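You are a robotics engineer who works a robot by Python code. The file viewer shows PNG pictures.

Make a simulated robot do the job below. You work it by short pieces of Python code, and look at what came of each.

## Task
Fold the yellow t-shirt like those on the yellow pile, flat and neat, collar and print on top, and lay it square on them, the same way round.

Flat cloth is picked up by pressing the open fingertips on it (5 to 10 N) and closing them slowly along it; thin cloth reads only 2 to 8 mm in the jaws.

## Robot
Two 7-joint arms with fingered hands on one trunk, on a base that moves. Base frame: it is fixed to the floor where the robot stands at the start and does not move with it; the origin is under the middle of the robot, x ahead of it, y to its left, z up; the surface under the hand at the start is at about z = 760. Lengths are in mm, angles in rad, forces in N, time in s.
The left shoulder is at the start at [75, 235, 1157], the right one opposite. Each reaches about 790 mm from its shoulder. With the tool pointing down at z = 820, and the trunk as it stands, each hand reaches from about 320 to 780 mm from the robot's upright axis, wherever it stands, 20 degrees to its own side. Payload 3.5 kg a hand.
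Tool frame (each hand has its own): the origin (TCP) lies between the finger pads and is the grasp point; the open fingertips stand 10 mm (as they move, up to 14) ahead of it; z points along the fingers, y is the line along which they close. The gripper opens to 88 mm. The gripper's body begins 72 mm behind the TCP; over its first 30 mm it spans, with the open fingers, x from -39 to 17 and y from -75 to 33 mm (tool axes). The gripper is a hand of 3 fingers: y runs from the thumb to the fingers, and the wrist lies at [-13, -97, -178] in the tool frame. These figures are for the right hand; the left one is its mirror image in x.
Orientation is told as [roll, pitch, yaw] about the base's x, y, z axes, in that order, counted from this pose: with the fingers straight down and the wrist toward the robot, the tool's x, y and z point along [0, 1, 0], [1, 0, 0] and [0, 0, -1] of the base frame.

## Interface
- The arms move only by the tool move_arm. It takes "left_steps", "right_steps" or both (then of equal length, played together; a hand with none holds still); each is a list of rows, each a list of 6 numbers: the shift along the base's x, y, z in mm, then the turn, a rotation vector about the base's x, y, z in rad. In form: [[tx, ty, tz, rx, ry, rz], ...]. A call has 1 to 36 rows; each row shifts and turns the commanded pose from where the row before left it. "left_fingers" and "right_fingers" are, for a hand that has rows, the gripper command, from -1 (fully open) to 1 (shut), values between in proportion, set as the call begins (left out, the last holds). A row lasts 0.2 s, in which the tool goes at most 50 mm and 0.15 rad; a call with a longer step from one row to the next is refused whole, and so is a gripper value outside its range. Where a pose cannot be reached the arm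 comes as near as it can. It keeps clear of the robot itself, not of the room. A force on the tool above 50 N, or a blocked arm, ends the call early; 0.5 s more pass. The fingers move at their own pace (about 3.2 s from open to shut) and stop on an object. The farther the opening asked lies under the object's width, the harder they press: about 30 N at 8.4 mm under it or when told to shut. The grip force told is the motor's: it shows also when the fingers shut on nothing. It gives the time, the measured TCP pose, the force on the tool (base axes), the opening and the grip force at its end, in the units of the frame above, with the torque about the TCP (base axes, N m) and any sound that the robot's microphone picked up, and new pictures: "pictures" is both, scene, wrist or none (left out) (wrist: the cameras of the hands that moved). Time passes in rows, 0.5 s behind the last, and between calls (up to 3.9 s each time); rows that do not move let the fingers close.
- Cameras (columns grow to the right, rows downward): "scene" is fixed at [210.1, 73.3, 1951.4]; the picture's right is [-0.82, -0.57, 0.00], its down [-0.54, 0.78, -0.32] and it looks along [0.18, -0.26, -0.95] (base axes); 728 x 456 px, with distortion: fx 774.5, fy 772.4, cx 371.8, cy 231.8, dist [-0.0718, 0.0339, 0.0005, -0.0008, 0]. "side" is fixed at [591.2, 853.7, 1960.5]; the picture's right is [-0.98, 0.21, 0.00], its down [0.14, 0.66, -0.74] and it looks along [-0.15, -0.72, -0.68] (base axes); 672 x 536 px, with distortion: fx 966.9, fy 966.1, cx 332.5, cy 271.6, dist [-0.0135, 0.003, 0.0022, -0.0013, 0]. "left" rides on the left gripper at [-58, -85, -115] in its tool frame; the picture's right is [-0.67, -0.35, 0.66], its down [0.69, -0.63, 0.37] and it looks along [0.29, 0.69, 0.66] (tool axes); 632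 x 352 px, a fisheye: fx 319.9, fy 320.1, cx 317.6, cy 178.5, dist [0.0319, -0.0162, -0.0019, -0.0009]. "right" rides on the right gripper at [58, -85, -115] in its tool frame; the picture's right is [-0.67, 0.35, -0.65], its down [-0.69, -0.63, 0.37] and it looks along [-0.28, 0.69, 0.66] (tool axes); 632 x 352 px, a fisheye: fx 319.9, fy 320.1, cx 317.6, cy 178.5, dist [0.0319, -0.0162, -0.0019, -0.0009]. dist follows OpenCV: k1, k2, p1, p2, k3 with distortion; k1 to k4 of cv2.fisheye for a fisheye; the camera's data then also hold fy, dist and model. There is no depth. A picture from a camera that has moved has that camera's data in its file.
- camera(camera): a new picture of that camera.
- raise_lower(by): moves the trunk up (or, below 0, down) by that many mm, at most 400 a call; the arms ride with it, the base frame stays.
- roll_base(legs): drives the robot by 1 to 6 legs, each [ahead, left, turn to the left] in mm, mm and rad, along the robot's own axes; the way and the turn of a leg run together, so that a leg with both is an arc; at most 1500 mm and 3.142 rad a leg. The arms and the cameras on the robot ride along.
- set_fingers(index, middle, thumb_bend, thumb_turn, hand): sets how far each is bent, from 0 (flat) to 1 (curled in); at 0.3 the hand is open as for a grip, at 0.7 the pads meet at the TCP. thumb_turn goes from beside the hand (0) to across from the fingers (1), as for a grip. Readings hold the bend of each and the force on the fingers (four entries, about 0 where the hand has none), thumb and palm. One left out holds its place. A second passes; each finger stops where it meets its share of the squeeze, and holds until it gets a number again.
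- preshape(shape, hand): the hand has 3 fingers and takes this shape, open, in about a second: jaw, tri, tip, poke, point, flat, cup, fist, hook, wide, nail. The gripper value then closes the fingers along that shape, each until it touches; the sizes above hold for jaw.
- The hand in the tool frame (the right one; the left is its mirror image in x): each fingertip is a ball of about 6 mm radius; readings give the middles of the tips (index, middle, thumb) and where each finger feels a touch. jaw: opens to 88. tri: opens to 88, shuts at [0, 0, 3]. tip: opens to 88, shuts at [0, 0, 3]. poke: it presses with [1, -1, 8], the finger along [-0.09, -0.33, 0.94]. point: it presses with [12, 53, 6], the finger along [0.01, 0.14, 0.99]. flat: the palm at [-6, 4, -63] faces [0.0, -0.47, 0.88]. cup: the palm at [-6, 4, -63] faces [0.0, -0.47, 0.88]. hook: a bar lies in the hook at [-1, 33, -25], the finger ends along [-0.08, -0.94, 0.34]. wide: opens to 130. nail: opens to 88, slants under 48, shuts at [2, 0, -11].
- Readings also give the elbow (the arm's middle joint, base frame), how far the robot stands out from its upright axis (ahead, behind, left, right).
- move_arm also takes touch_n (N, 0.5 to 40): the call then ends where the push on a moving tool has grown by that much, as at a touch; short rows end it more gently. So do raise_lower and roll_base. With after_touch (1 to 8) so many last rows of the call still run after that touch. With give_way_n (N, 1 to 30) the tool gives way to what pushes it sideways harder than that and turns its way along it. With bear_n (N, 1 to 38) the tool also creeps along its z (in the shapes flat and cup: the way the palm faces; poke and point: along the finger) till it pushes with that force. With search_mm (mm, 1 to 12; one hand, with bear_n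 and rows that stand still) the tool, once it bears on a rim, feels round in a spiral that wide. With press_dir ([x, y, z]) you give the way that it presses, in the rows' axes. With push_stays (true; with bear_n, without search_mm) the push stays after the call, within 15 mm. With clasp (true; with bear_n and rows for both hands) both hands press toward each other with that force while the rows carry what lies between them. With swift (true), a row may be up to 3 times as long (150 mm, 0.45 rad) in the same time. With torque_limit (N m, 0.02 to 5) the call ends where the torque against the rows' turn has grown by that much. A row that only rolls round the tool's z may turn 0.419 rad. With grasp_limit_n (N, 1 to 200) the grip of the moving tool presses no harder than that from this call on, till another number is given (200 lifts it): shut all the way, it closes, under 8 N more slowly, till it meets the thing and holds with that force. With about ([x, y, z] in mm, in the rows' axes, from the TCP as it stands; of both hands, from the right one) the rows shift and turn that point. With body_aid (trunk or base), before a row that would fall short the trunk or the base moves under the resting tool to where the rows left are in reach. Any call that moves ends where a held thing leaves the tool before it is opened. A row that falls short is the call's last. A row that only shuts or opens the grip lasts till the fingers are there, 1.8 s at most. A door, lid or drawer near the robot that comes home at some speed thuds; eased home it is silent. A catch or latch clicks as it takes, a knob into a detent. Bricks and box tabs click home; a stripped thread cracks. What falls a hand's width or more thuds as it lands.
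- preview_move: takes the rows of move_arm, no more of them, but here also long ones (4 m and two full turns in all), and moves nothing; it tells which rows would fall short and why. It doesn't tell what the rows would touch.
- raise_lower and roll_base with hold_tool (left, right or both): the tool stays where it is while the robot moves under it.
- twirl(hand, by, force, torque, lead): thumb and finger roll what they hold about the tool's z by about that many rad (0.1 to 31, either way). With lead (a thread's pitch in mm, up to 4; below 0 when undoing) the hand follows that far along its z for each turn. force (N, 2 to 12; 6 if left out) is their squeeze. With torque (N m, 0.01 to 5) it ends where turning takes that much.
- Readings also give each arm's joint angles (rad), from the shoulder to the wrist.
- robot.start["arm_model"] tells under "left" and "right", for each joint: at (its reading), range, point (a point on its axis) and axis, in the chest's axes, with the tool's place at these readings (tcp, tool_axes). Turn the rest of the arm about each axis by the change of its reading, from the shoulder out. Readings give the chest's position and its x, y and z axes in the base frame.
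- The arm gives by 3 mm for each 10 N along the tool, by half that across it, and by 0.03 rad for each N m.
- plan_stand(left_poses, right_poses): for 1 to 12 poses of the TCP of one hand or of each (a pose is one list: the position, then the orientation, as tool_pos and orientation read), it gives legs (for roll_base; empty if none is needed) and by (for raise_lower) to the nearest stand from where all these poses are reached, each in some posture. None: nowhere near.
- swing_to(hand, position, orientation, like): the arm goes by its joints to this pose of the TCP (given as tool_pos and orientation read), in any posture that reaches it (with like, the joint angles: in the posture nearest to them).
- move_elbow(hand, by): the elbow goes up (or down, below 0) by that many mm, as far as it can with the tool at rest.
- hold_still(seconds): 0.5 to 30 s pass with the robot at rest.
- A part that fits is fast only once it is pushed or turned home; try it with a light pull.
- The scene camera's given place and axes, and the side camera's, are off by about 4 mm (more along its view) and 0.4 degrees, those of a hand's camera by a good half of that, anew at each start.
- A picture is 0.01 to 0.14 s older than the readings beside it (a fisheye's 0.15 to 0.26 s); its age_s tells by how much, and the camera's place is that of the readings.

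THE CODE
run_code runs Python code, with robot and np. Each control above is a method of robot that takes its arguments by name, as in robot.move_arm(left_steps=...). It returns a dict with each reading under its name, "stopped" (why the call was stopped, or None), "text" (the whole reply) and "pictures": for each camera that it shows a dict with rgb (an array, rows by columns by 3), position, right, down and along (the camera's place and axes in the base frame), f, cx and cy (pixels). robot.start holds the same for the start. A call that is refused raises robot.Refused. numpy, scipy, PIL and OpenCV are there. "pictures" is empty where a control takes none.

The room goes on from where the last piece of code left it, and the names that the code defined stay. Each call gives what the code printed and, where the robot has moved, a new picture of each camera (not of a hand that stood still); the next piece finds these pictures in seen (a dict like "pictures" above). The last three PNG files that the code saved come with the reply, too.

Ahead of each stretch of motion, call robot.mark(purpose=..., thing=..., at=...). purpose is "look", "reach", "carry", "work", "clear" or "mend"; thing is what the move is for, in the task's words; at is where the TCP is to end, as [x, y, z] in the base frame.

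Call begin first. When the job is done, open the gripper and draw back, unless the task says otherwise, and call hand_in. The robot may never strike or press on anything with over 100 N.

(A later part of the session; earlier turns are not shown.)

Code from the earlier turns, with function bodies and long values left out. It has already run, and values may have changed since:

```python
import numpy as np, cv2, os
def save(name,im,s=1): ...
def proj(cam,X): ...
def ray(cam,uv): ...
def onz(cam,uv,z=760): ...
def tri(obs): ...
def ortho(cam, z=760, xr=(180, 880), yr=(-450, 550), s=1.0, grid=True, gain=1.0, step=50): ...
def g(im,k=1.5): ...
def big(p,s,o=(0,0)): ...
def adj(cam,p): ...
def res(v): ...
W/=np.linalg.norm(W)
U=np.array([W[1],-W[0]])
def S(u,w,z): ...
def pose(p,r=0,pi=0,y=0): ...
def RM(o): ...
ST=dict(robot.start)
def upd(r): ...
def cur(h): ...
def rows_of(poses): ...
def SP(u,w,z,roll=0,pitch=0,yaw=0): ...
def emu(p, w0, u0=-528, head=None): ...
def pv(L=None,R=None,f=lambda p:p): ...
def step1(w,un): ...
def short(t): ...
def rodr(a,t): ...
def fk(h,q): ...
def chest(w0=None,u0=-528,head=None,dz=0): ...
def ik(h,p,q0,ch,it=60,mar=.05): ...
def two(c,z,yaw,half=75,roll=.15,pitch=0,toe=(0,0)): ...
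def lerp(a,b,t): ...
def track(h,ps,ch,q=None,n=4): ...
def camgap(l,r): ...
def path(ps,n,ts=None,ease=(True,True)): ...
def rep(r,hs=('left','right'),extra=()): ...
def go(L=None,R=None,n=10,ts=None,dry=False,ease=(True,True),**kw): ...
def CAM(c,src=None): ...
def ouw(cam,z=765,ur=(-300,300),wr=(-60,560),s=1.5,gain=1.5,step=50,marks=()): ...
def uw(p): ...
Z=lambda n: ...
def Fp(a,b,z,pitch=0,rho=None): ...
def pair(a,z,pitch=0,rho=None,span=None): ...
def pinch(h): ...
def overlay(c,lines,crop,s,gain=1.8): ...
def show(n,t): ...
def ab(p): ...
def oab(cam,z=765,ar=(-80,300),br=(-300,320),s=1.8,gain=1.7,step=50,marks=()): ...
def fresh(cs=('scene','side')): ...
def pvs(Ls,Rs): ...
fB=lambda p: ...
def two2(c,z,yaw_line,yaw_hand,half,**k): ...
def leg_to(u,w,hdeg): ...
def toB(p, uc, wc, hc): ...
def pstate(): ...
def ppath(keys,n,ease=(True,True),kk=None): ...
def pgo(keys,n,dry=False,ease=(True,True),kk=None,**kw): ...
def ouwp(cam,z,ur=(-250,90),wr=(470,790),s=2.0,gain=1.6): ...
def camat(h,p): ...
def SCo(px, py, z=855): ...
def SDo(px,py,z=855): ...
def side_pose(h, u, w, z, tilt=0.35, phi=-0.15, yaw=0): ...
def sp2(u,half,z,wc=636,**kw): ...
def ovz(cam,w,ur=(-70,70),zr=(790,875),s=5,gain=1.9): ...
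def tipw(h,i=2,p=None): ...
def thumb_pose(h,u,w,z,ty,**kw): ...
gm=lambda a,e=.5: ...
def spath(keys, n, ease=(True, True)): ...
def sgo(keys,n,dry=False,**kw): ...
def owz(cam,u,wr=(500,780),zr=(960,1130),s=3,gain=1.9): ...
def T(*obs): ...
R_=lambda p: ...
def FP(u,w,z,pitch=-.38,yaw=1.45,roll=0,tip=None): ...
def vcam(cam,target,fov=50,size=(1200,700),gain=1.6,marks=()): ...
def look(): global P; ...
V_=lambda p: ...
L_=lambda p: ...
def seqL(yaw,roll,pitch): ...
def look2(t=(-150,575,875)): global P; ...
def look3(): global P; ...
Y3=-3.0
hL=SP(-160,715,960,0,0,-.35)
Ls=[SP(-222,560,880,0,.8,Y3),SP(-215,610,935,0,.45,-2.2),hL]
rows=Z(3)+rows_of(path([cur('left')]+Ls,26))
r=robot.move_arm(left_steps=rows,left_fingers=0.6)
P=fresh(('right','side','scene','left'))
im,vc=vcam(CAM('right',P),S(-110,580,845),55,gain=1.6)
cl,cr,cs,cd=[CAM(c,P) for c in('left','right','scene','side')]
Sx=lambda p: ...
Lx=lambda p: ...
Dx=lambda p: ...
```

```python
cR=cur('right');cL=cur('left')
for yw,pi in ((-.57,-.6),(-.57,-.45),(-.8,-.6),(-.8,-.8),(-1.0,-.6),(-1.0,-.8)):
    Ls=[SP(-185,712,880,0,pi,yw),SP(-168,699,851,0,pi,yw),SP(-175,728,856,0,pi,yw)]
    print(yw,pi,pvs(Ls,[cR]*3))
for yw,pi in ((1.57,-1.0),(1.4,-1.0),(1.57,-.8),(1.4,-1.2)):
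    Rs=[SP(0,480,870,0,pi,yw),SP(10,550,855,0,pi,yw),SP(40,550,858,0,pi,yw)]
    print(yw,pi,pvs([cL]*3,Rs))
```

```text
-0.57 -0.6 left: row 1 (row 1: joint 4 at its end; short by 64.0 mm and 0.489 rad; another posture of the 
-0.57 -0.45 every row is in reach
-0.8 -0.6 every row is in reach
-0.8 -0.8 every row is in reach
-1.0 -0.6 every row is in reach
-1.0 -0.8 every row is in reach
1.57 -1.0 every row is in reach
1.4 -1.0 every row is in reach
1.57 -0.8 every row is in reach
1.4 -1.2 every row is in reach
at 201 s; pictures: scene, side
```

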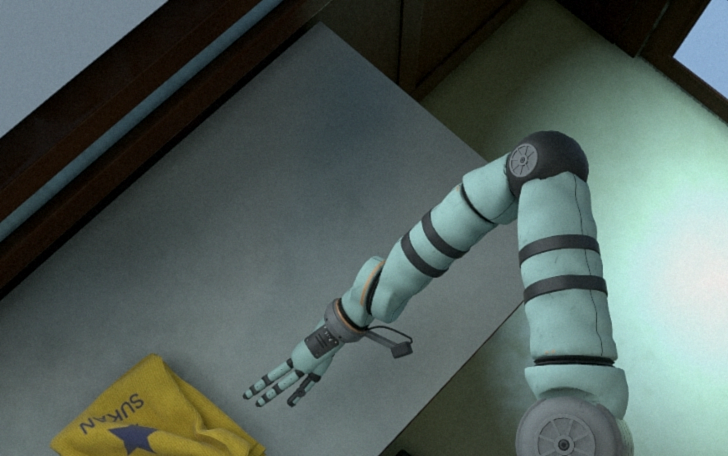

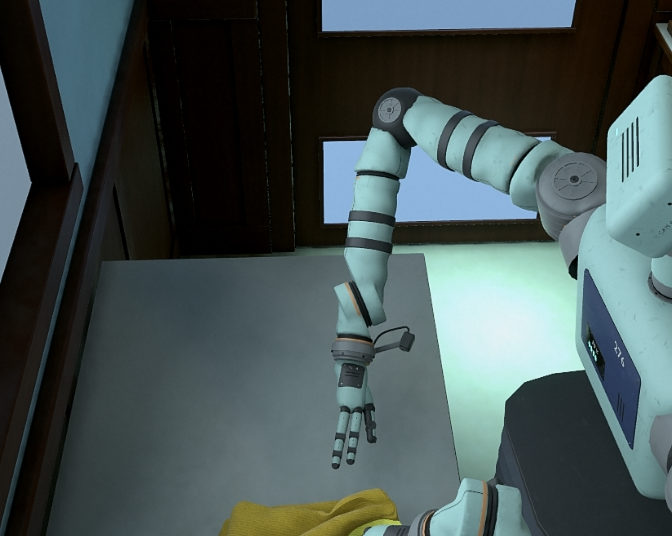

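```python
YA,PA=-.85,-.75;YB,PB=1.5,-1.0
preL=SP(-192,725,878,0,PA,YA);preR=SP(8,492,862,0,PB,YB)
robot.mark(purpose="mend",thing="top half of the yellow t-shirt, at the fold's right end and the left shoulder",at=[float(x) for x in preR[:3]])
r=robot.preshape(shape="jaw",hand="right");upd(r)
go([SP(-180,724,915,0,-.4,-.65),preL],[SP(-70,440,845,0,-.65,1.42),preR],n=13,dry=True)
r=go([SP(-180,724,915,0,-.4,-.65),preL],[SP(-70,440,845,0,-.65,1.42),preR],n=13,left_fingers=0.42,right_fingers=0.35)
P0=P;P=fresh(('right','side','scene','left'))
for i in range(3):print(uw(tipw('right',i)).round(1),tipw('right',i)[2].round(1),'|',uw(tipw('left',i)).round(1),tipw('left',i)[2].round(1))
imL,vL_=vcam(CAM('left',P),S(-172,700,845),50,gain=1.5);save('a.png',imL)
imR,vR_=vcam(CAM('right',P),S(0,540,845),50,gain=1.7);save('b.png',imR)
```

```text
{'left_steps': (np.float64(8.4), np.float64(0.085)), 'right_steps': (np.float64(17.0), np.float64(0.063))}
every row is in reach
left fingertips at the last pose, as now bent (base frame): [[391.0, 312.0, 886.0], [404.0, 320.0, 886.0], [383.0, 334.0, 866.0]]
right fingertips at the last pose, as now bent (base frame): [[549.0, 91.0, 904.0], [564.0, 91.0, 906.0], [535.0, 44.0, 823.0]]
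t 205.4 stopped None
left uw [-192.7  724.7] ('tool_pos', [387.8, 325.4, 877.8]) ('orientation', [0.002, -0.751, -1.01]) ('wrist_force', [0.7, -0.7, -0.3]) ('width', 26.2) ('grasp_force', 0.1) ('fingertips', [[-4.2, 19.6, 3.0], [9.6, 19.2, 3.0], [0.3, -20.2, 1.8]])
right uw [  8.  491.2] ('tool_pos', [547.7, 62.2, 862.3]) ('orientation', [0.004, -1.0, 1.326]) ('wrist_force', [3.8, -2.2, 1.3]) ('width', 27.5) ('grasp_force', 0.1) ('fingertips', [[4.7, 20.0, 4.8], [-9.5, 20.7, 2.6], [0.6, -21.5, 2.8]])
left joints allow a turn about the tool's z of: [3.665, -0.175]
right joints allow a turn about the tool's z of: [1.92, -3.491]
[  4.5 506.3] 876.5 | [-185.   709.7] 889.0
[ 18.5 503.8] 878.3 | [-174.9  719.1] 888.7
[  6.6 482. ] 842.7 | [-201.5  735.1] 862.7
at 205 s; pictures: scene, right, left, side, a.png, b.png
```

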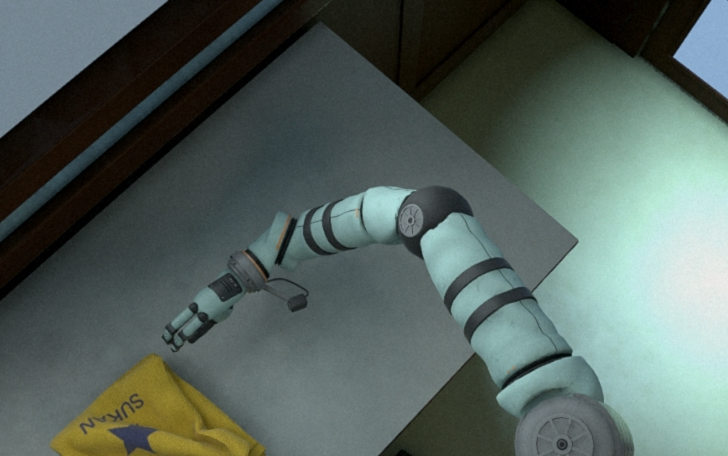

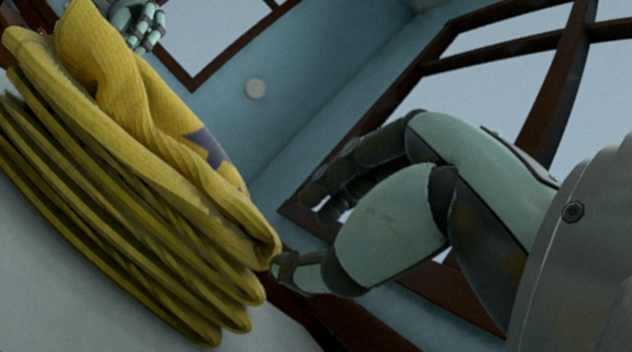

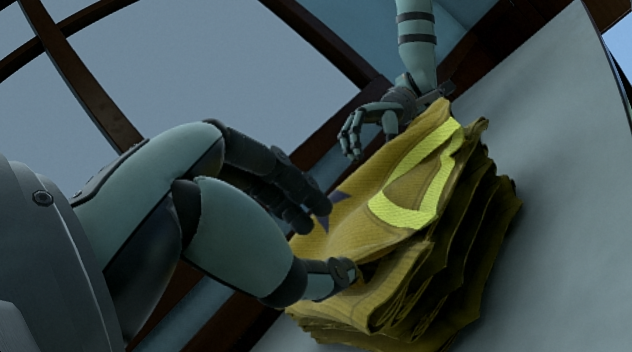

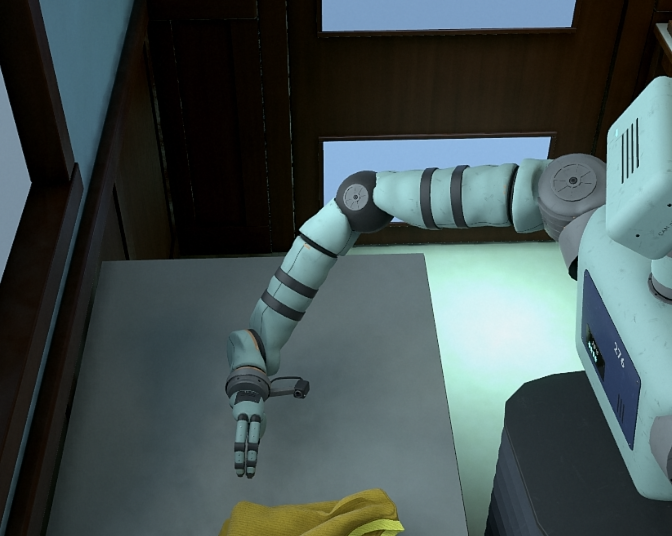

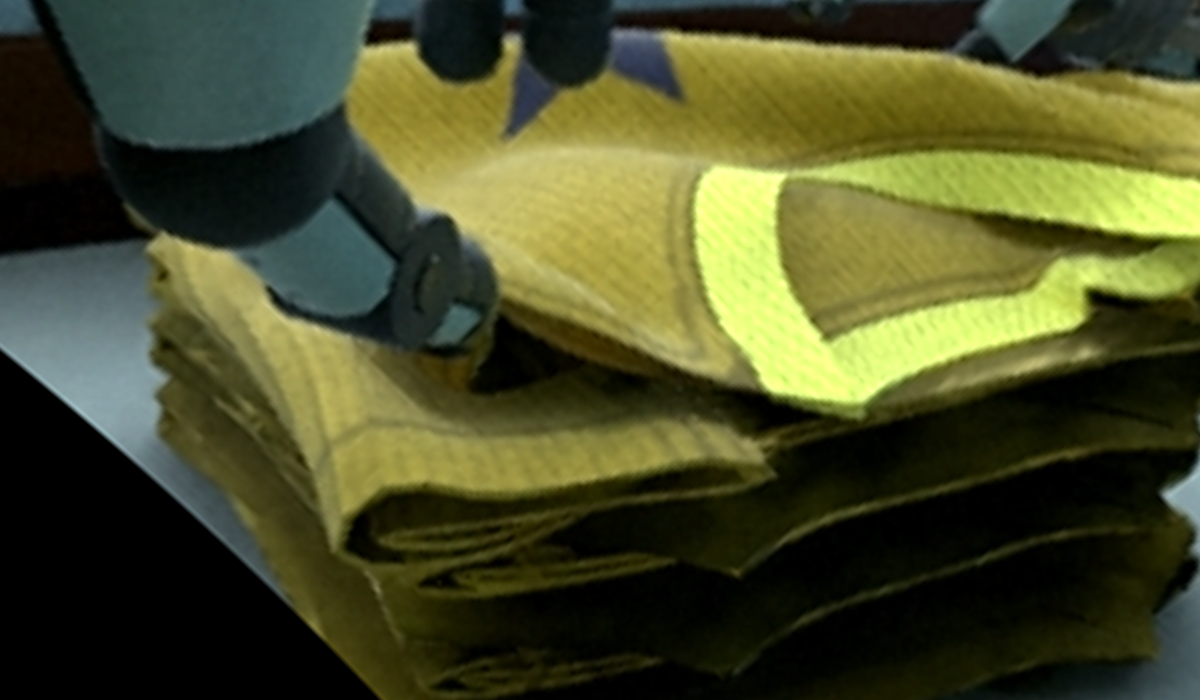

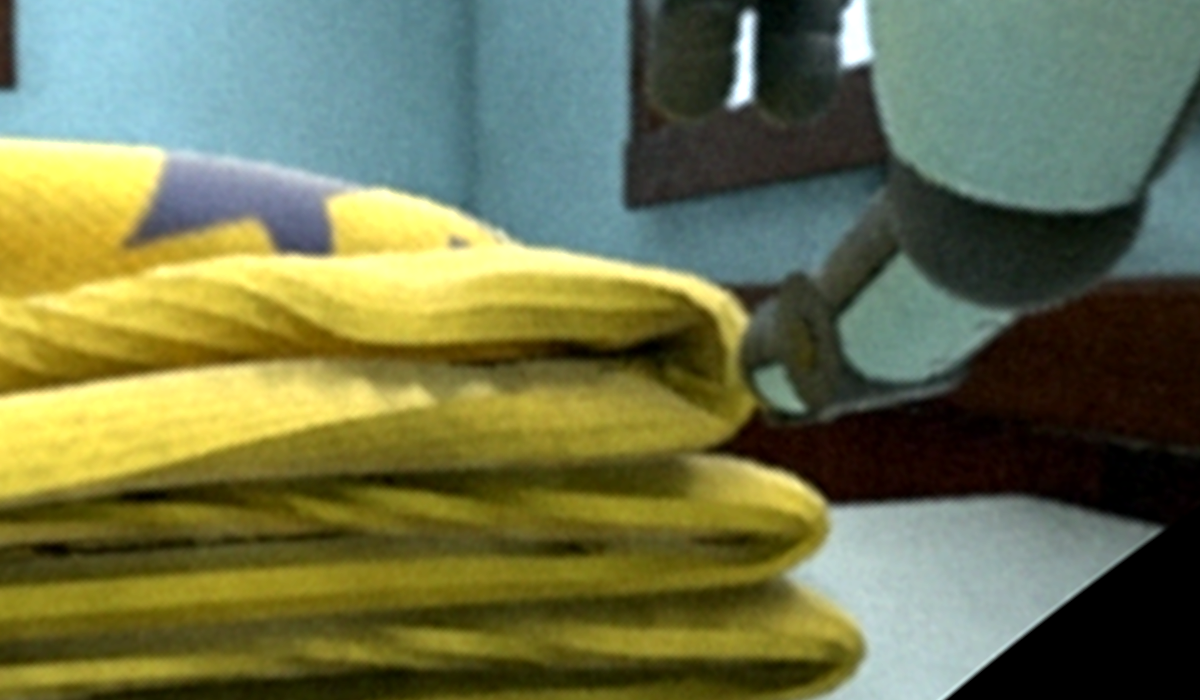

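```python
cl0=CAM('left',P0);Lx=lambda p:(cl0,big(p,3.5,(270,35)));VL=lambda p:(vL_,np.array(p,float))
print('collar base',T(Lx((735,747)),VL((762,388))))
print('stitch corner',T(Lx((682,755)),VL((698,352))))
print('hem flap inner',T(Lx((768,798)),VL((772,472))))
print('hem corner',T(Lx((580,998)),VL((342,555))))
# seam: points along the edge seen earlier, matched to the edge line seen now
seam=np.array([(500,296),(600,335),(700,372),(762,388)],float)
for p in ((680,772),(630,798),(580,828),(530,858)):
    best=None
    for z in np.arange(830,870,.5):
        X=onz(*Lx(p),z)[0];q=proj(vL_,X)[0];e=abs(q[1]-np.polyval(np.polyfit(seam[:,0],seam[:,1],2),q[0]))
        if best is None or e<best[0]:best=(e,z,uw(X).round(1),q.round(0))
    print(p,best)
def onw(cam,uv,w):
    v=ray(cam,uv)[0];p=np.array(cam['position']);t=(w-uw(p)[1])/(v[:2]@W);X=p+t*v;return uw(X).round(1),X[2].round(1)
for n,p in (('funnel',(660,352)),('top rim',(660,295)),('top',(640,265)),('nose',(752,360)),('gap',(520,355)),('hem top',(600,362)),('gap2',(400,355)),('top2',(500,247))):
    print(n,[onw(vR_,np.array(p,float),w) for w in (535,548)])
```

```text
collar base (array([-184.9,  679.3]), np.float64(839.2), [0.1, 0.1])
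stitch corner (array([-177.2,  686.2]), np.float64(844.0), [0.2, 0.2])
hem flap inner (array([-194.7,  684.7]), np.float64(830.5), [0.0, 0.0])
hem corner (array([-181.9,  744.3]), np.float64(826.8), [0.3, 0.3])
(680, 772) (np.float64(1.3377640454588686), np.float64(843.0), array([-178.3,  689.6]), array([681., 363.]))
(630, 798) (np.float64(0.33616802967111425), np.float64(847.0), array([-173.1,  699.6]), array([606., 339.]))
(580, 828) (np.float64(1.4683190496011207), np.float64(852.0), array([-169. ,  710.2]), array([529., 309.]))
(530, 858) (np.float64(1.0888413400424497), np.float64(858.0), array([-165.6,  720.5]), array([453., 273.]))
funnel [(array([  7.9, 535. ]), np.float64(844.8)), (array([ 12.9, 548. ]), np.float64(844.2))]
top rim [(array([  7.9, 535. ]), np.float64(853.4)), (array([ 12.9, 548. ]), np.float64(853.4))]
top [(array([  4.6, 535. ]), np.float64(857.9)), (array([  9.5, 548. ]), np.float64(858.2))]
nose [(array([ 23.2, 535. ]), np.float64(843.3)), (array([ 29.3, 548. ]), np.float64(842.6))]
gap [(array([-14., 535.]), np.float64(844.7)), (array([-10.5, 548. ]), np.float64(844.0))]
hem top [(array([ -1.7, 535. ]), np.float64(843.4)), (array([  2.7, 548. ]), np.float64(842.7))]
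gap2 [(array([-31.5, 535. ]), np.float64(844.9)), (array([-29.3, 548. ]), np.float64(844.3))]
top2 [(array([-16.9, 535. ]), np.float64(860.3)), (array([-13.7, 548. ]), np.float64(860.8))]
at 205 s; pictures: none, as the robot has not moved
```

```python
def TP(u,w,z,pitch,yaw,tip,roll=0): return FP(u,w,z,pitch=pitch,yaw=yaw,roll=roll,tip=np.array(tip,float))
thL=ST['left_fingertips'][2];thR=ST['right_fingertips'][2]
Ls=[TP(-190,728,846,PA,YA,thL),TP(-180,720,840.5,PA,YA,thL),TP(-169,711,839.5,PA,YA,thL)]
Lp=path([cur('left')]+Ls,16)
Rp=path([cur('right'),TP(12,528,844.5,PB,YB,thR),TP(11,551,844.5,PB,YB,thR)],16,ts=[0,1,1.1])
for k in range(9,16): Rp[k,:2]+=U*(2.5 if k%2 else -2.5)
print(robot.preview_move(left_steps=rows_of(Lp),right_steps=rows_of(Rp))['text'].split('\n')[0])
r=robot.move_arm(left_steps=rows_of(Lp),right_steps=rows_of(Rp));rep(r,extra=('finger forces',))
def look4():
    global P,vL_,vR_
    P=fresh(('right','side','scene','left'))
    for i in range(3):print(uw(tipw('right',i)).round(1),tipw('right',i)[2].round(1),'|',uw(tipw('left',i)).round(1),tipw('left',i)[2].round(1))
    imL,vL_=vcam(CAM('left',P),S(-160,680,848),65,gain=1.5);save('a.png',imL)
    imR,vR_=vcam(CAM('right',P),S(-20,550,848),70,gain=1.7);save('b.png',imR)
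    save('c.png',np.hstack([ouwp(CAM('scene',P),855),ouwp(CAM('side',P),855)]))
look4()
```

```text
every row is in reach
t 209.1 stopped None
left uw [-160.2  701.2] ('tool_pos', [416.1, 296.9, 854.5]) ('orientation', [0.0, -0.752, -1.011]) ('wrist_force', [-1.0, -1.2, 0.0]) ('width', 26.2) ('grasp_force', 0.0) ('finger forces', [0.0, 0.0, 0.1, 0.1, 0.0, 0.0])
right uw [ 12.3 560.6] ('tool_pos', [563.3, 130.0, 863.5]) ('orientation', [-0.009, -1.0, 1.346]) ('wrist_force', [4.4, -3.6, 2.4]) ('width', 27.5) ('grasp_force', 0.0) ('finger forces', [0.0, 0.0, 0.0, 0.0, 0.1, 0.0])
left joints allow a turn about the tool's z of: [5.76, -0.175]
right joints allow a turn about the tool's z of: [1.745, -0.873]
[  8.6 575.7] 877.7 | [-152.5  686.2] 865.7
[ 22.6 573.3] 879.6 | [-142.3  695.6] 865.4
[ 11.2 551.4] 843.9 | [-168.9  711.6] 839.4
at 209 s; pictures: scene, right, left, side, a.png, b.png, c.png
```

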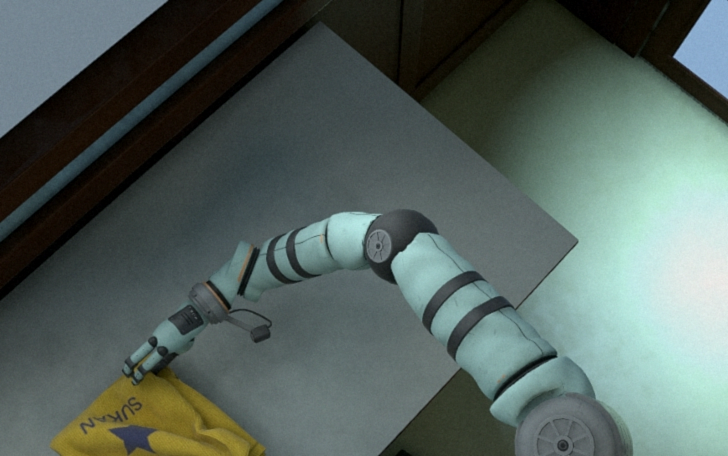

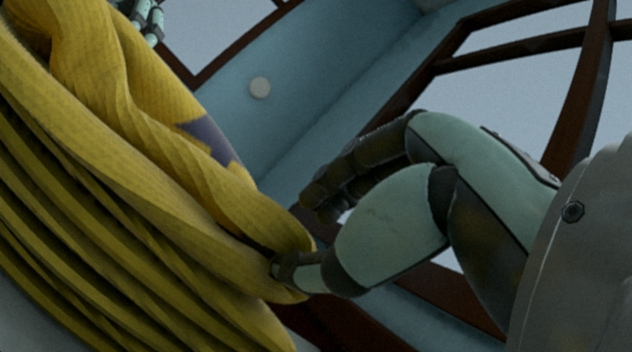

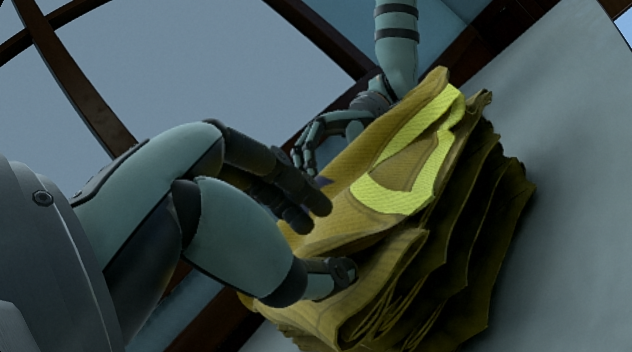

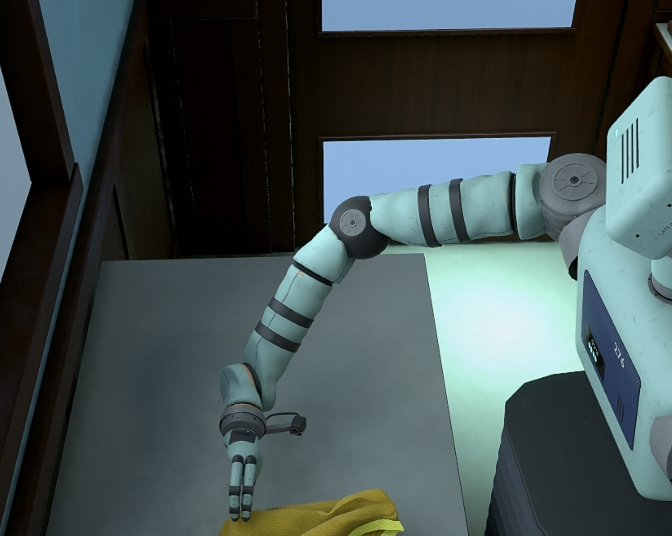

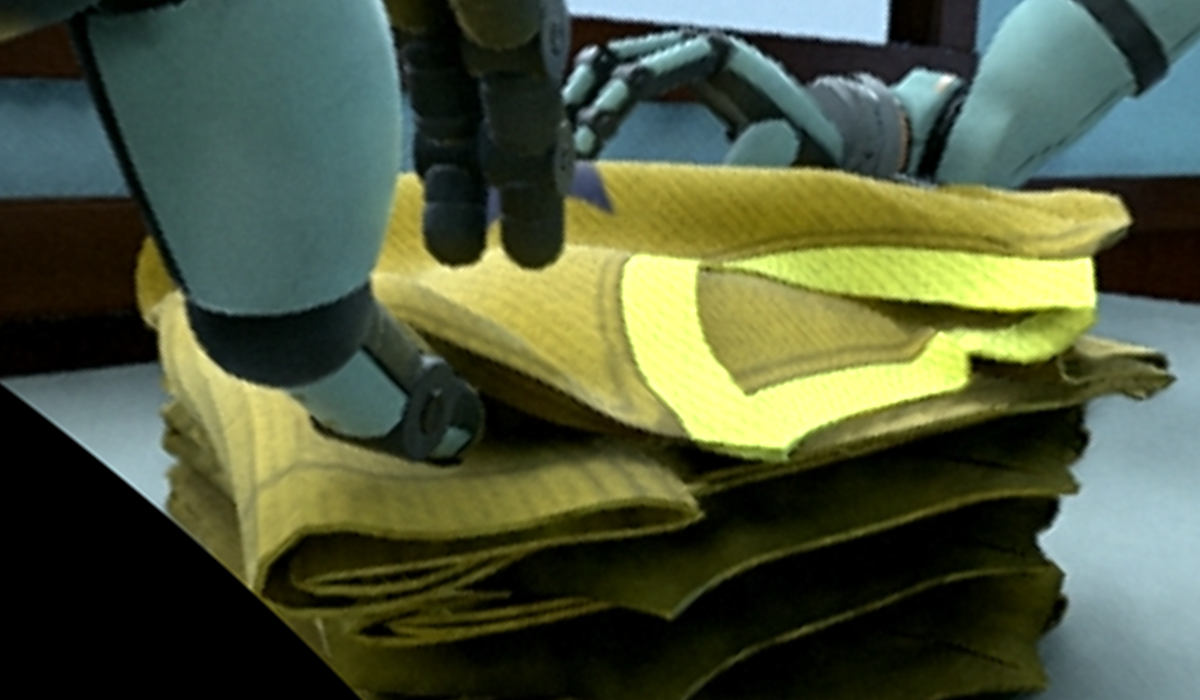

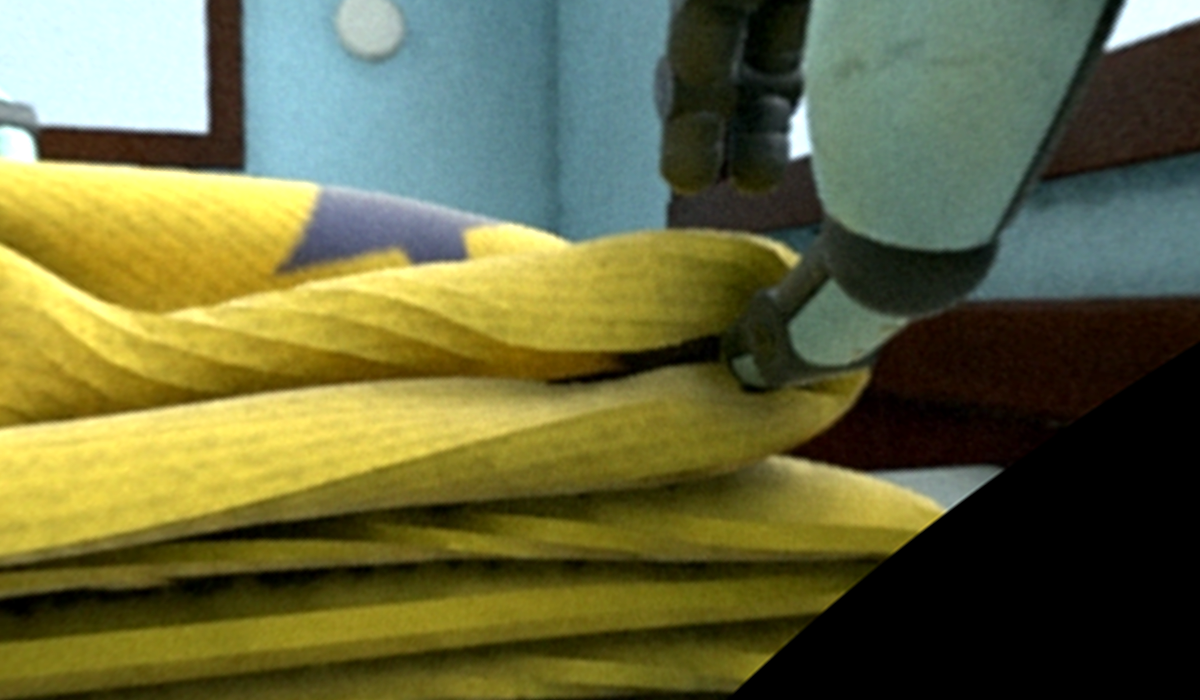

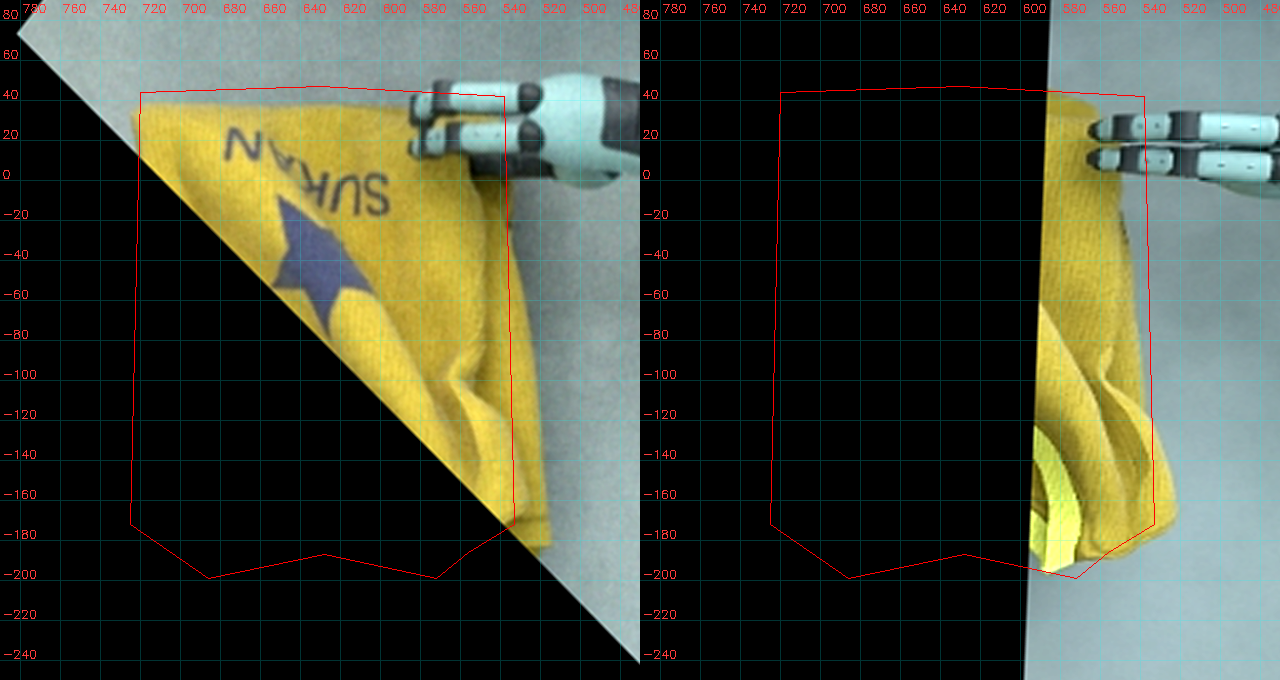

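```python
cL=cur('left');cR=cur('right')
Lp=path([cL,cL+np.r_[4*U[0]-3*W[0],4*U[1]-3*W[1],-1,0,0,0]],5)
Rp=path([cR,cR+np.r_[-1*U[0]+7*W[0],-1*U[1]+7*W[1],-4,0,0,0]],5)
for k in range(1,5): Rp[k,:2]+=U*(2.5 if k%2 else -2.5)
r=robot.move_arm(left_steps=rows_of(Lp),right_steps=rows_of(Rp));upd(r)
r=robot.move_arm(left_steps=Z(1),right_steps=Z(1),left_fingers=1.0,right_fingers=1.0,grasp_limit_n=15);rep(r,extra=('fingertips',))
look4()
```

```text
t 212.7 stopped None
left uw [-156.2  698.6] ('tool_pos', [419.6, 293.6, 853.8]) ('orientation', [0.002, -0.75, -1.011]) ('wrist_force', [-1.1, -0.9, -0.2]) ('width', 0.0) ('grasp_force', 15.1) ('fingertips', [[-4.9, 1.4, 2.7], [9.3, -1.9, 4.2], [0.0, -10.1, 4.1]])
right uw [ 11.1 567.5] ('tool_pos', [563.2, 137.0, 859.8]) ('orientation', [-0.009, -1.0, 1.346]) ('wrist_force', [4.4, -3.6, 3.8]) ('width', 0.0) ('grasp_force', 15.0) ('fingertips', [[5.2, 3.4, 4.3], [-10.5, 4.9, 4.5], [-1.4, -9.7, 4.2]])
left joints allow a turn about the tool's z of: [5.76, -0.175]
right joints allow a turn about the tool's z of: [1.745, -0.873]
[  6.2 573.3] 860.3 | [-157.9  693.2] 852.8
[ 22.  573.2] 861.5 | [-148.2  703.6] 849.4
[ 12.4 565.7] 849.4 | [-159.2  702. ] 843.9
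at 213 s; pictures: scene, right, left, side, a.png, b.png, c.png
```

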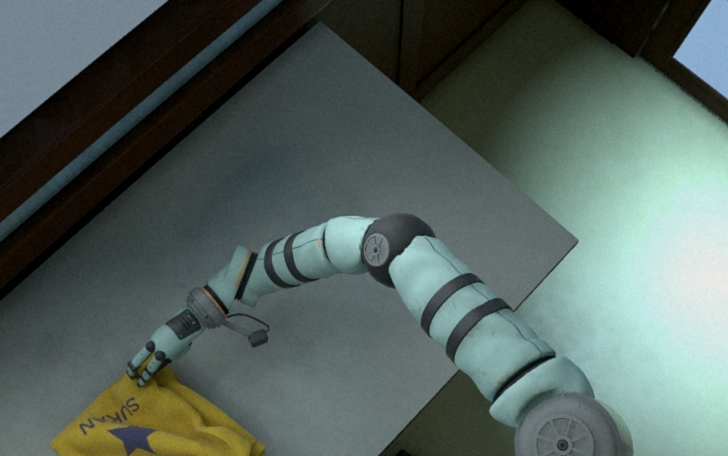

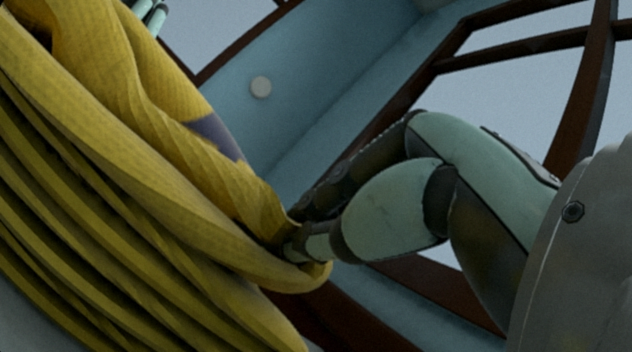

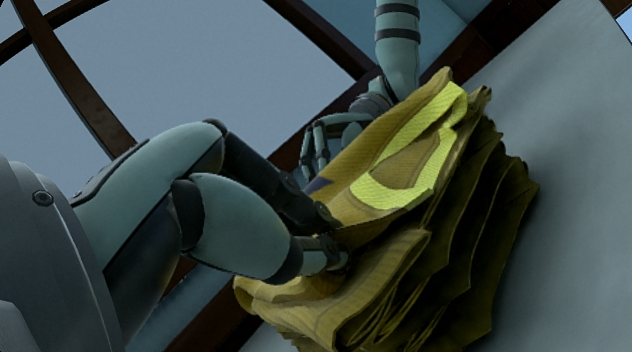

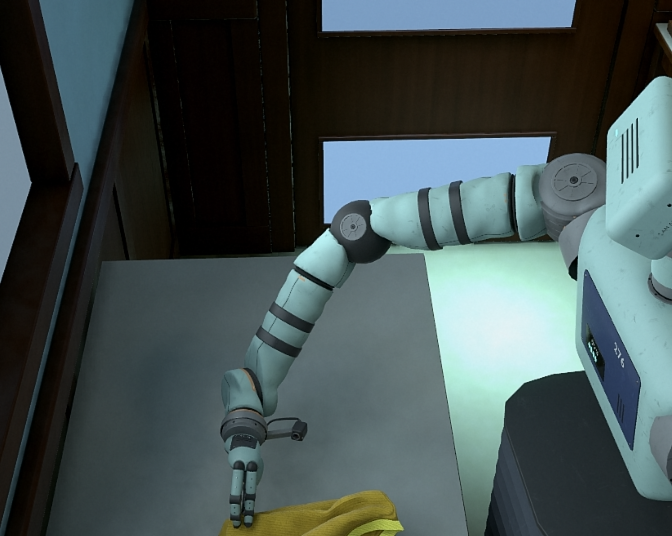

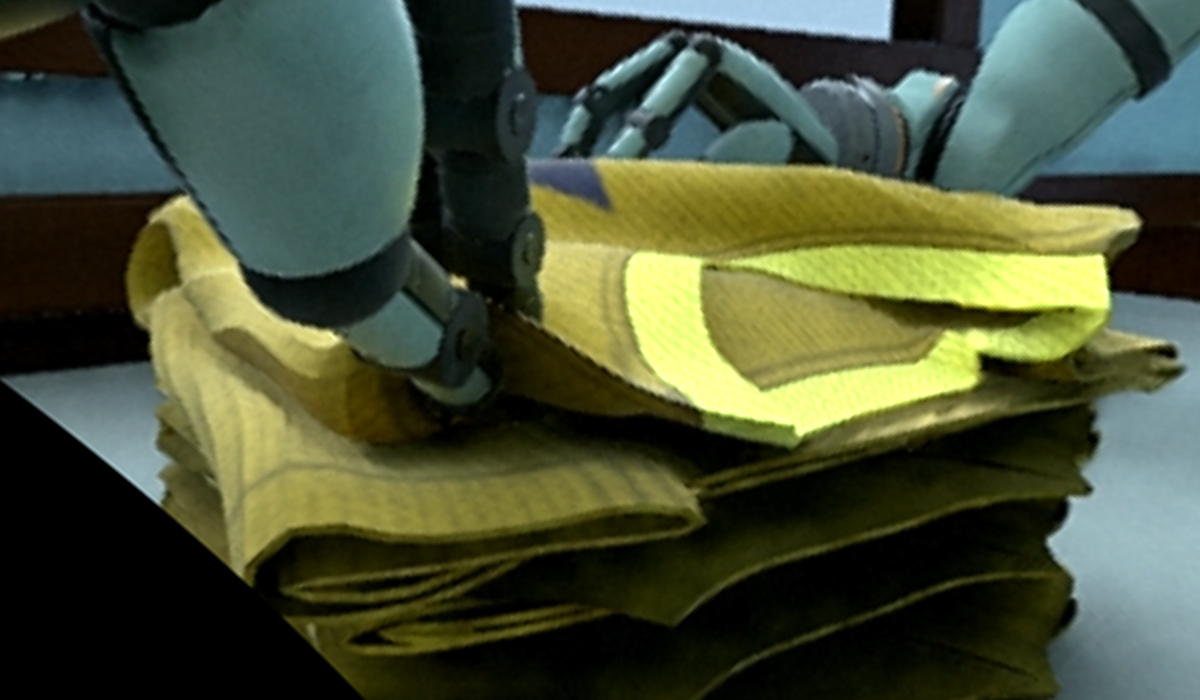

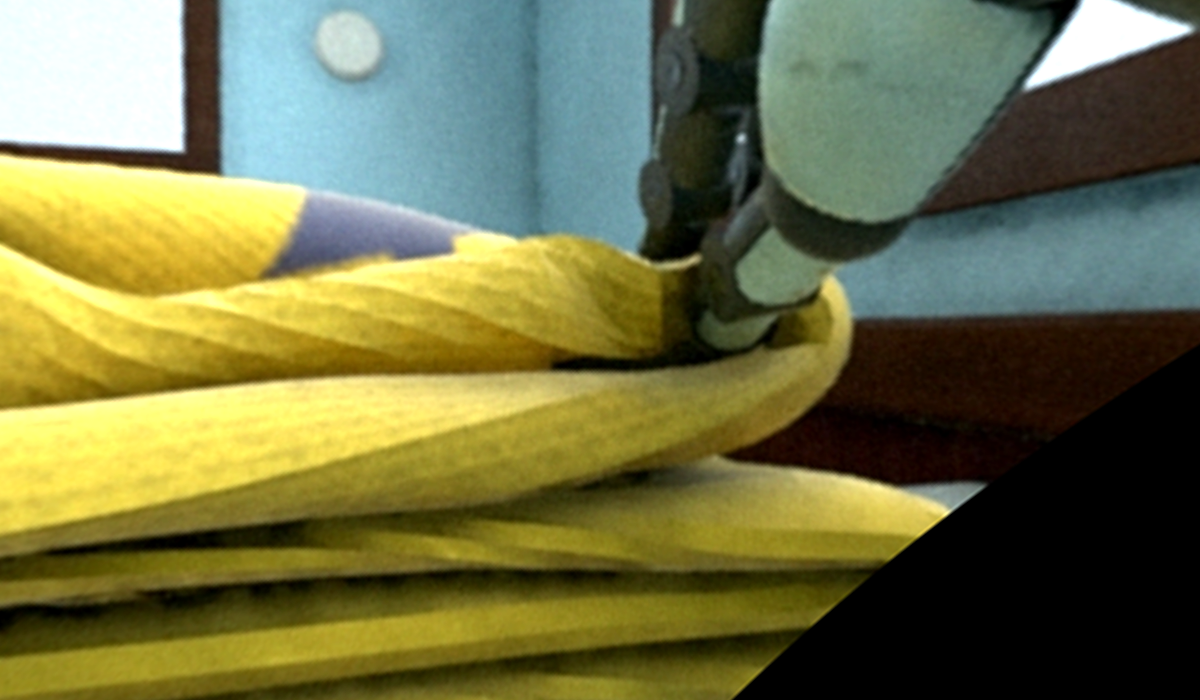

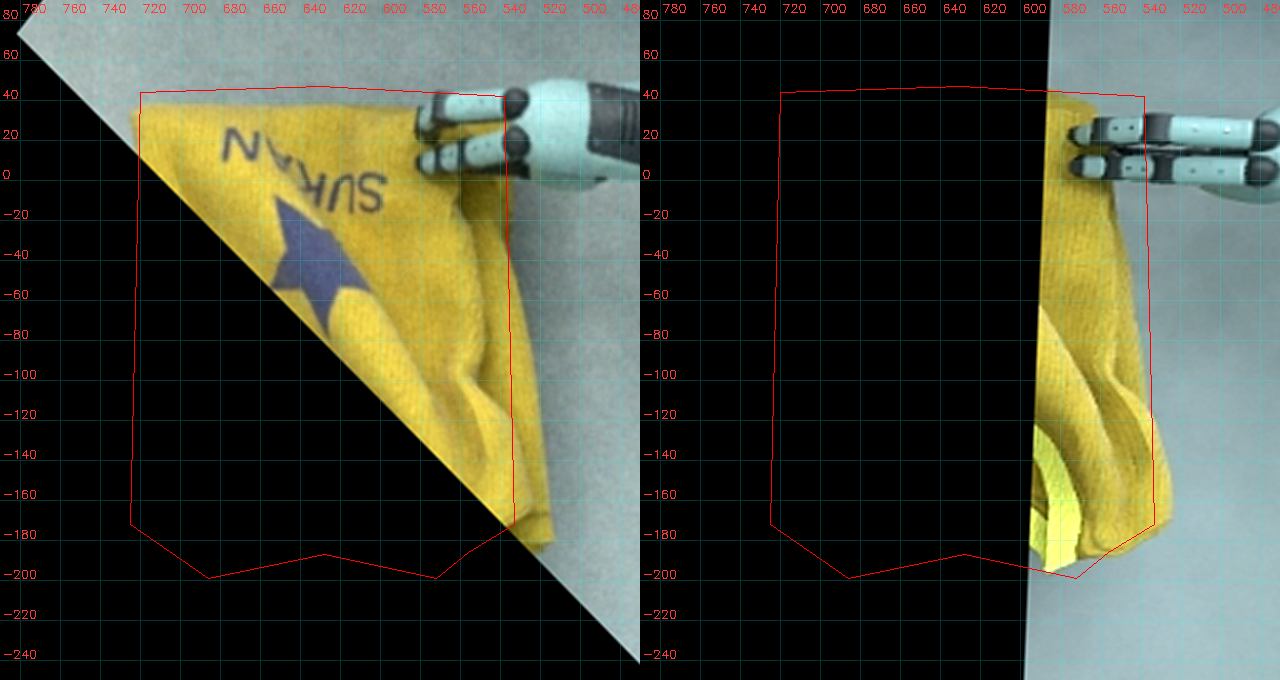

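```python
robot.mark(purpose="mend",thing="top half of the yellow t-shirt, pulled flat",at=[float(x) for x in S(36,543,858)])
r=go([SP(-161,713,859,0,PA,YA),SP(-165,726,856,0,PA,YA)],[SP(22,554,864,0,PB,YB),SP(36,543,859,0,PB,YB)],n=10)
look4()
```

```text
t 215.3 stopped None
left uw [-164.4  725.3] ('tool_pos', [415.9, 321.3, 856.1]) ('orientation', [-0.002, -0.752, -1.019]) ('wrist_force', [1.7, -2.2, 0.0]) ('width', 0.0) ('grasp_force', 14.6) ('fingertips', [[-4.5, 2.6, 2.1], [11.0, -2.3, 2.7], [0.1, -8.8, 4.1]])
right uw [ 36.1 543.1] ('tool_pos', [583.9, 108.8, 858.3]) ('orientation', [-0.007, -1.0, 1.346]) ('wrist_force', [2.2, -2.1, 2.3]) ('width', 0.0) ('grasp_force', 15.0) ('fingertips', [[5.2, 3.4, 4.3], [-9.7, 4.7, 4.2], [-1.4, -9.7, 4.2]])
left joints allow a turn about the tool's z of: [5.76, -0.175]
right joints allow a turn about the tool's z of: [1.92, -0.349]
[ 31.3 548.8] 858.8 | [-165.6  719.8] 856.3
[ 46.2 548.5] 860.0 | [-155.9  732.4] 852.5
[ 37.4 541.3] 847.9 | [-166.7  728.1] 847.1
at 215 s; pictures: scene, right, left, side, a.png, b.png, c.png
```

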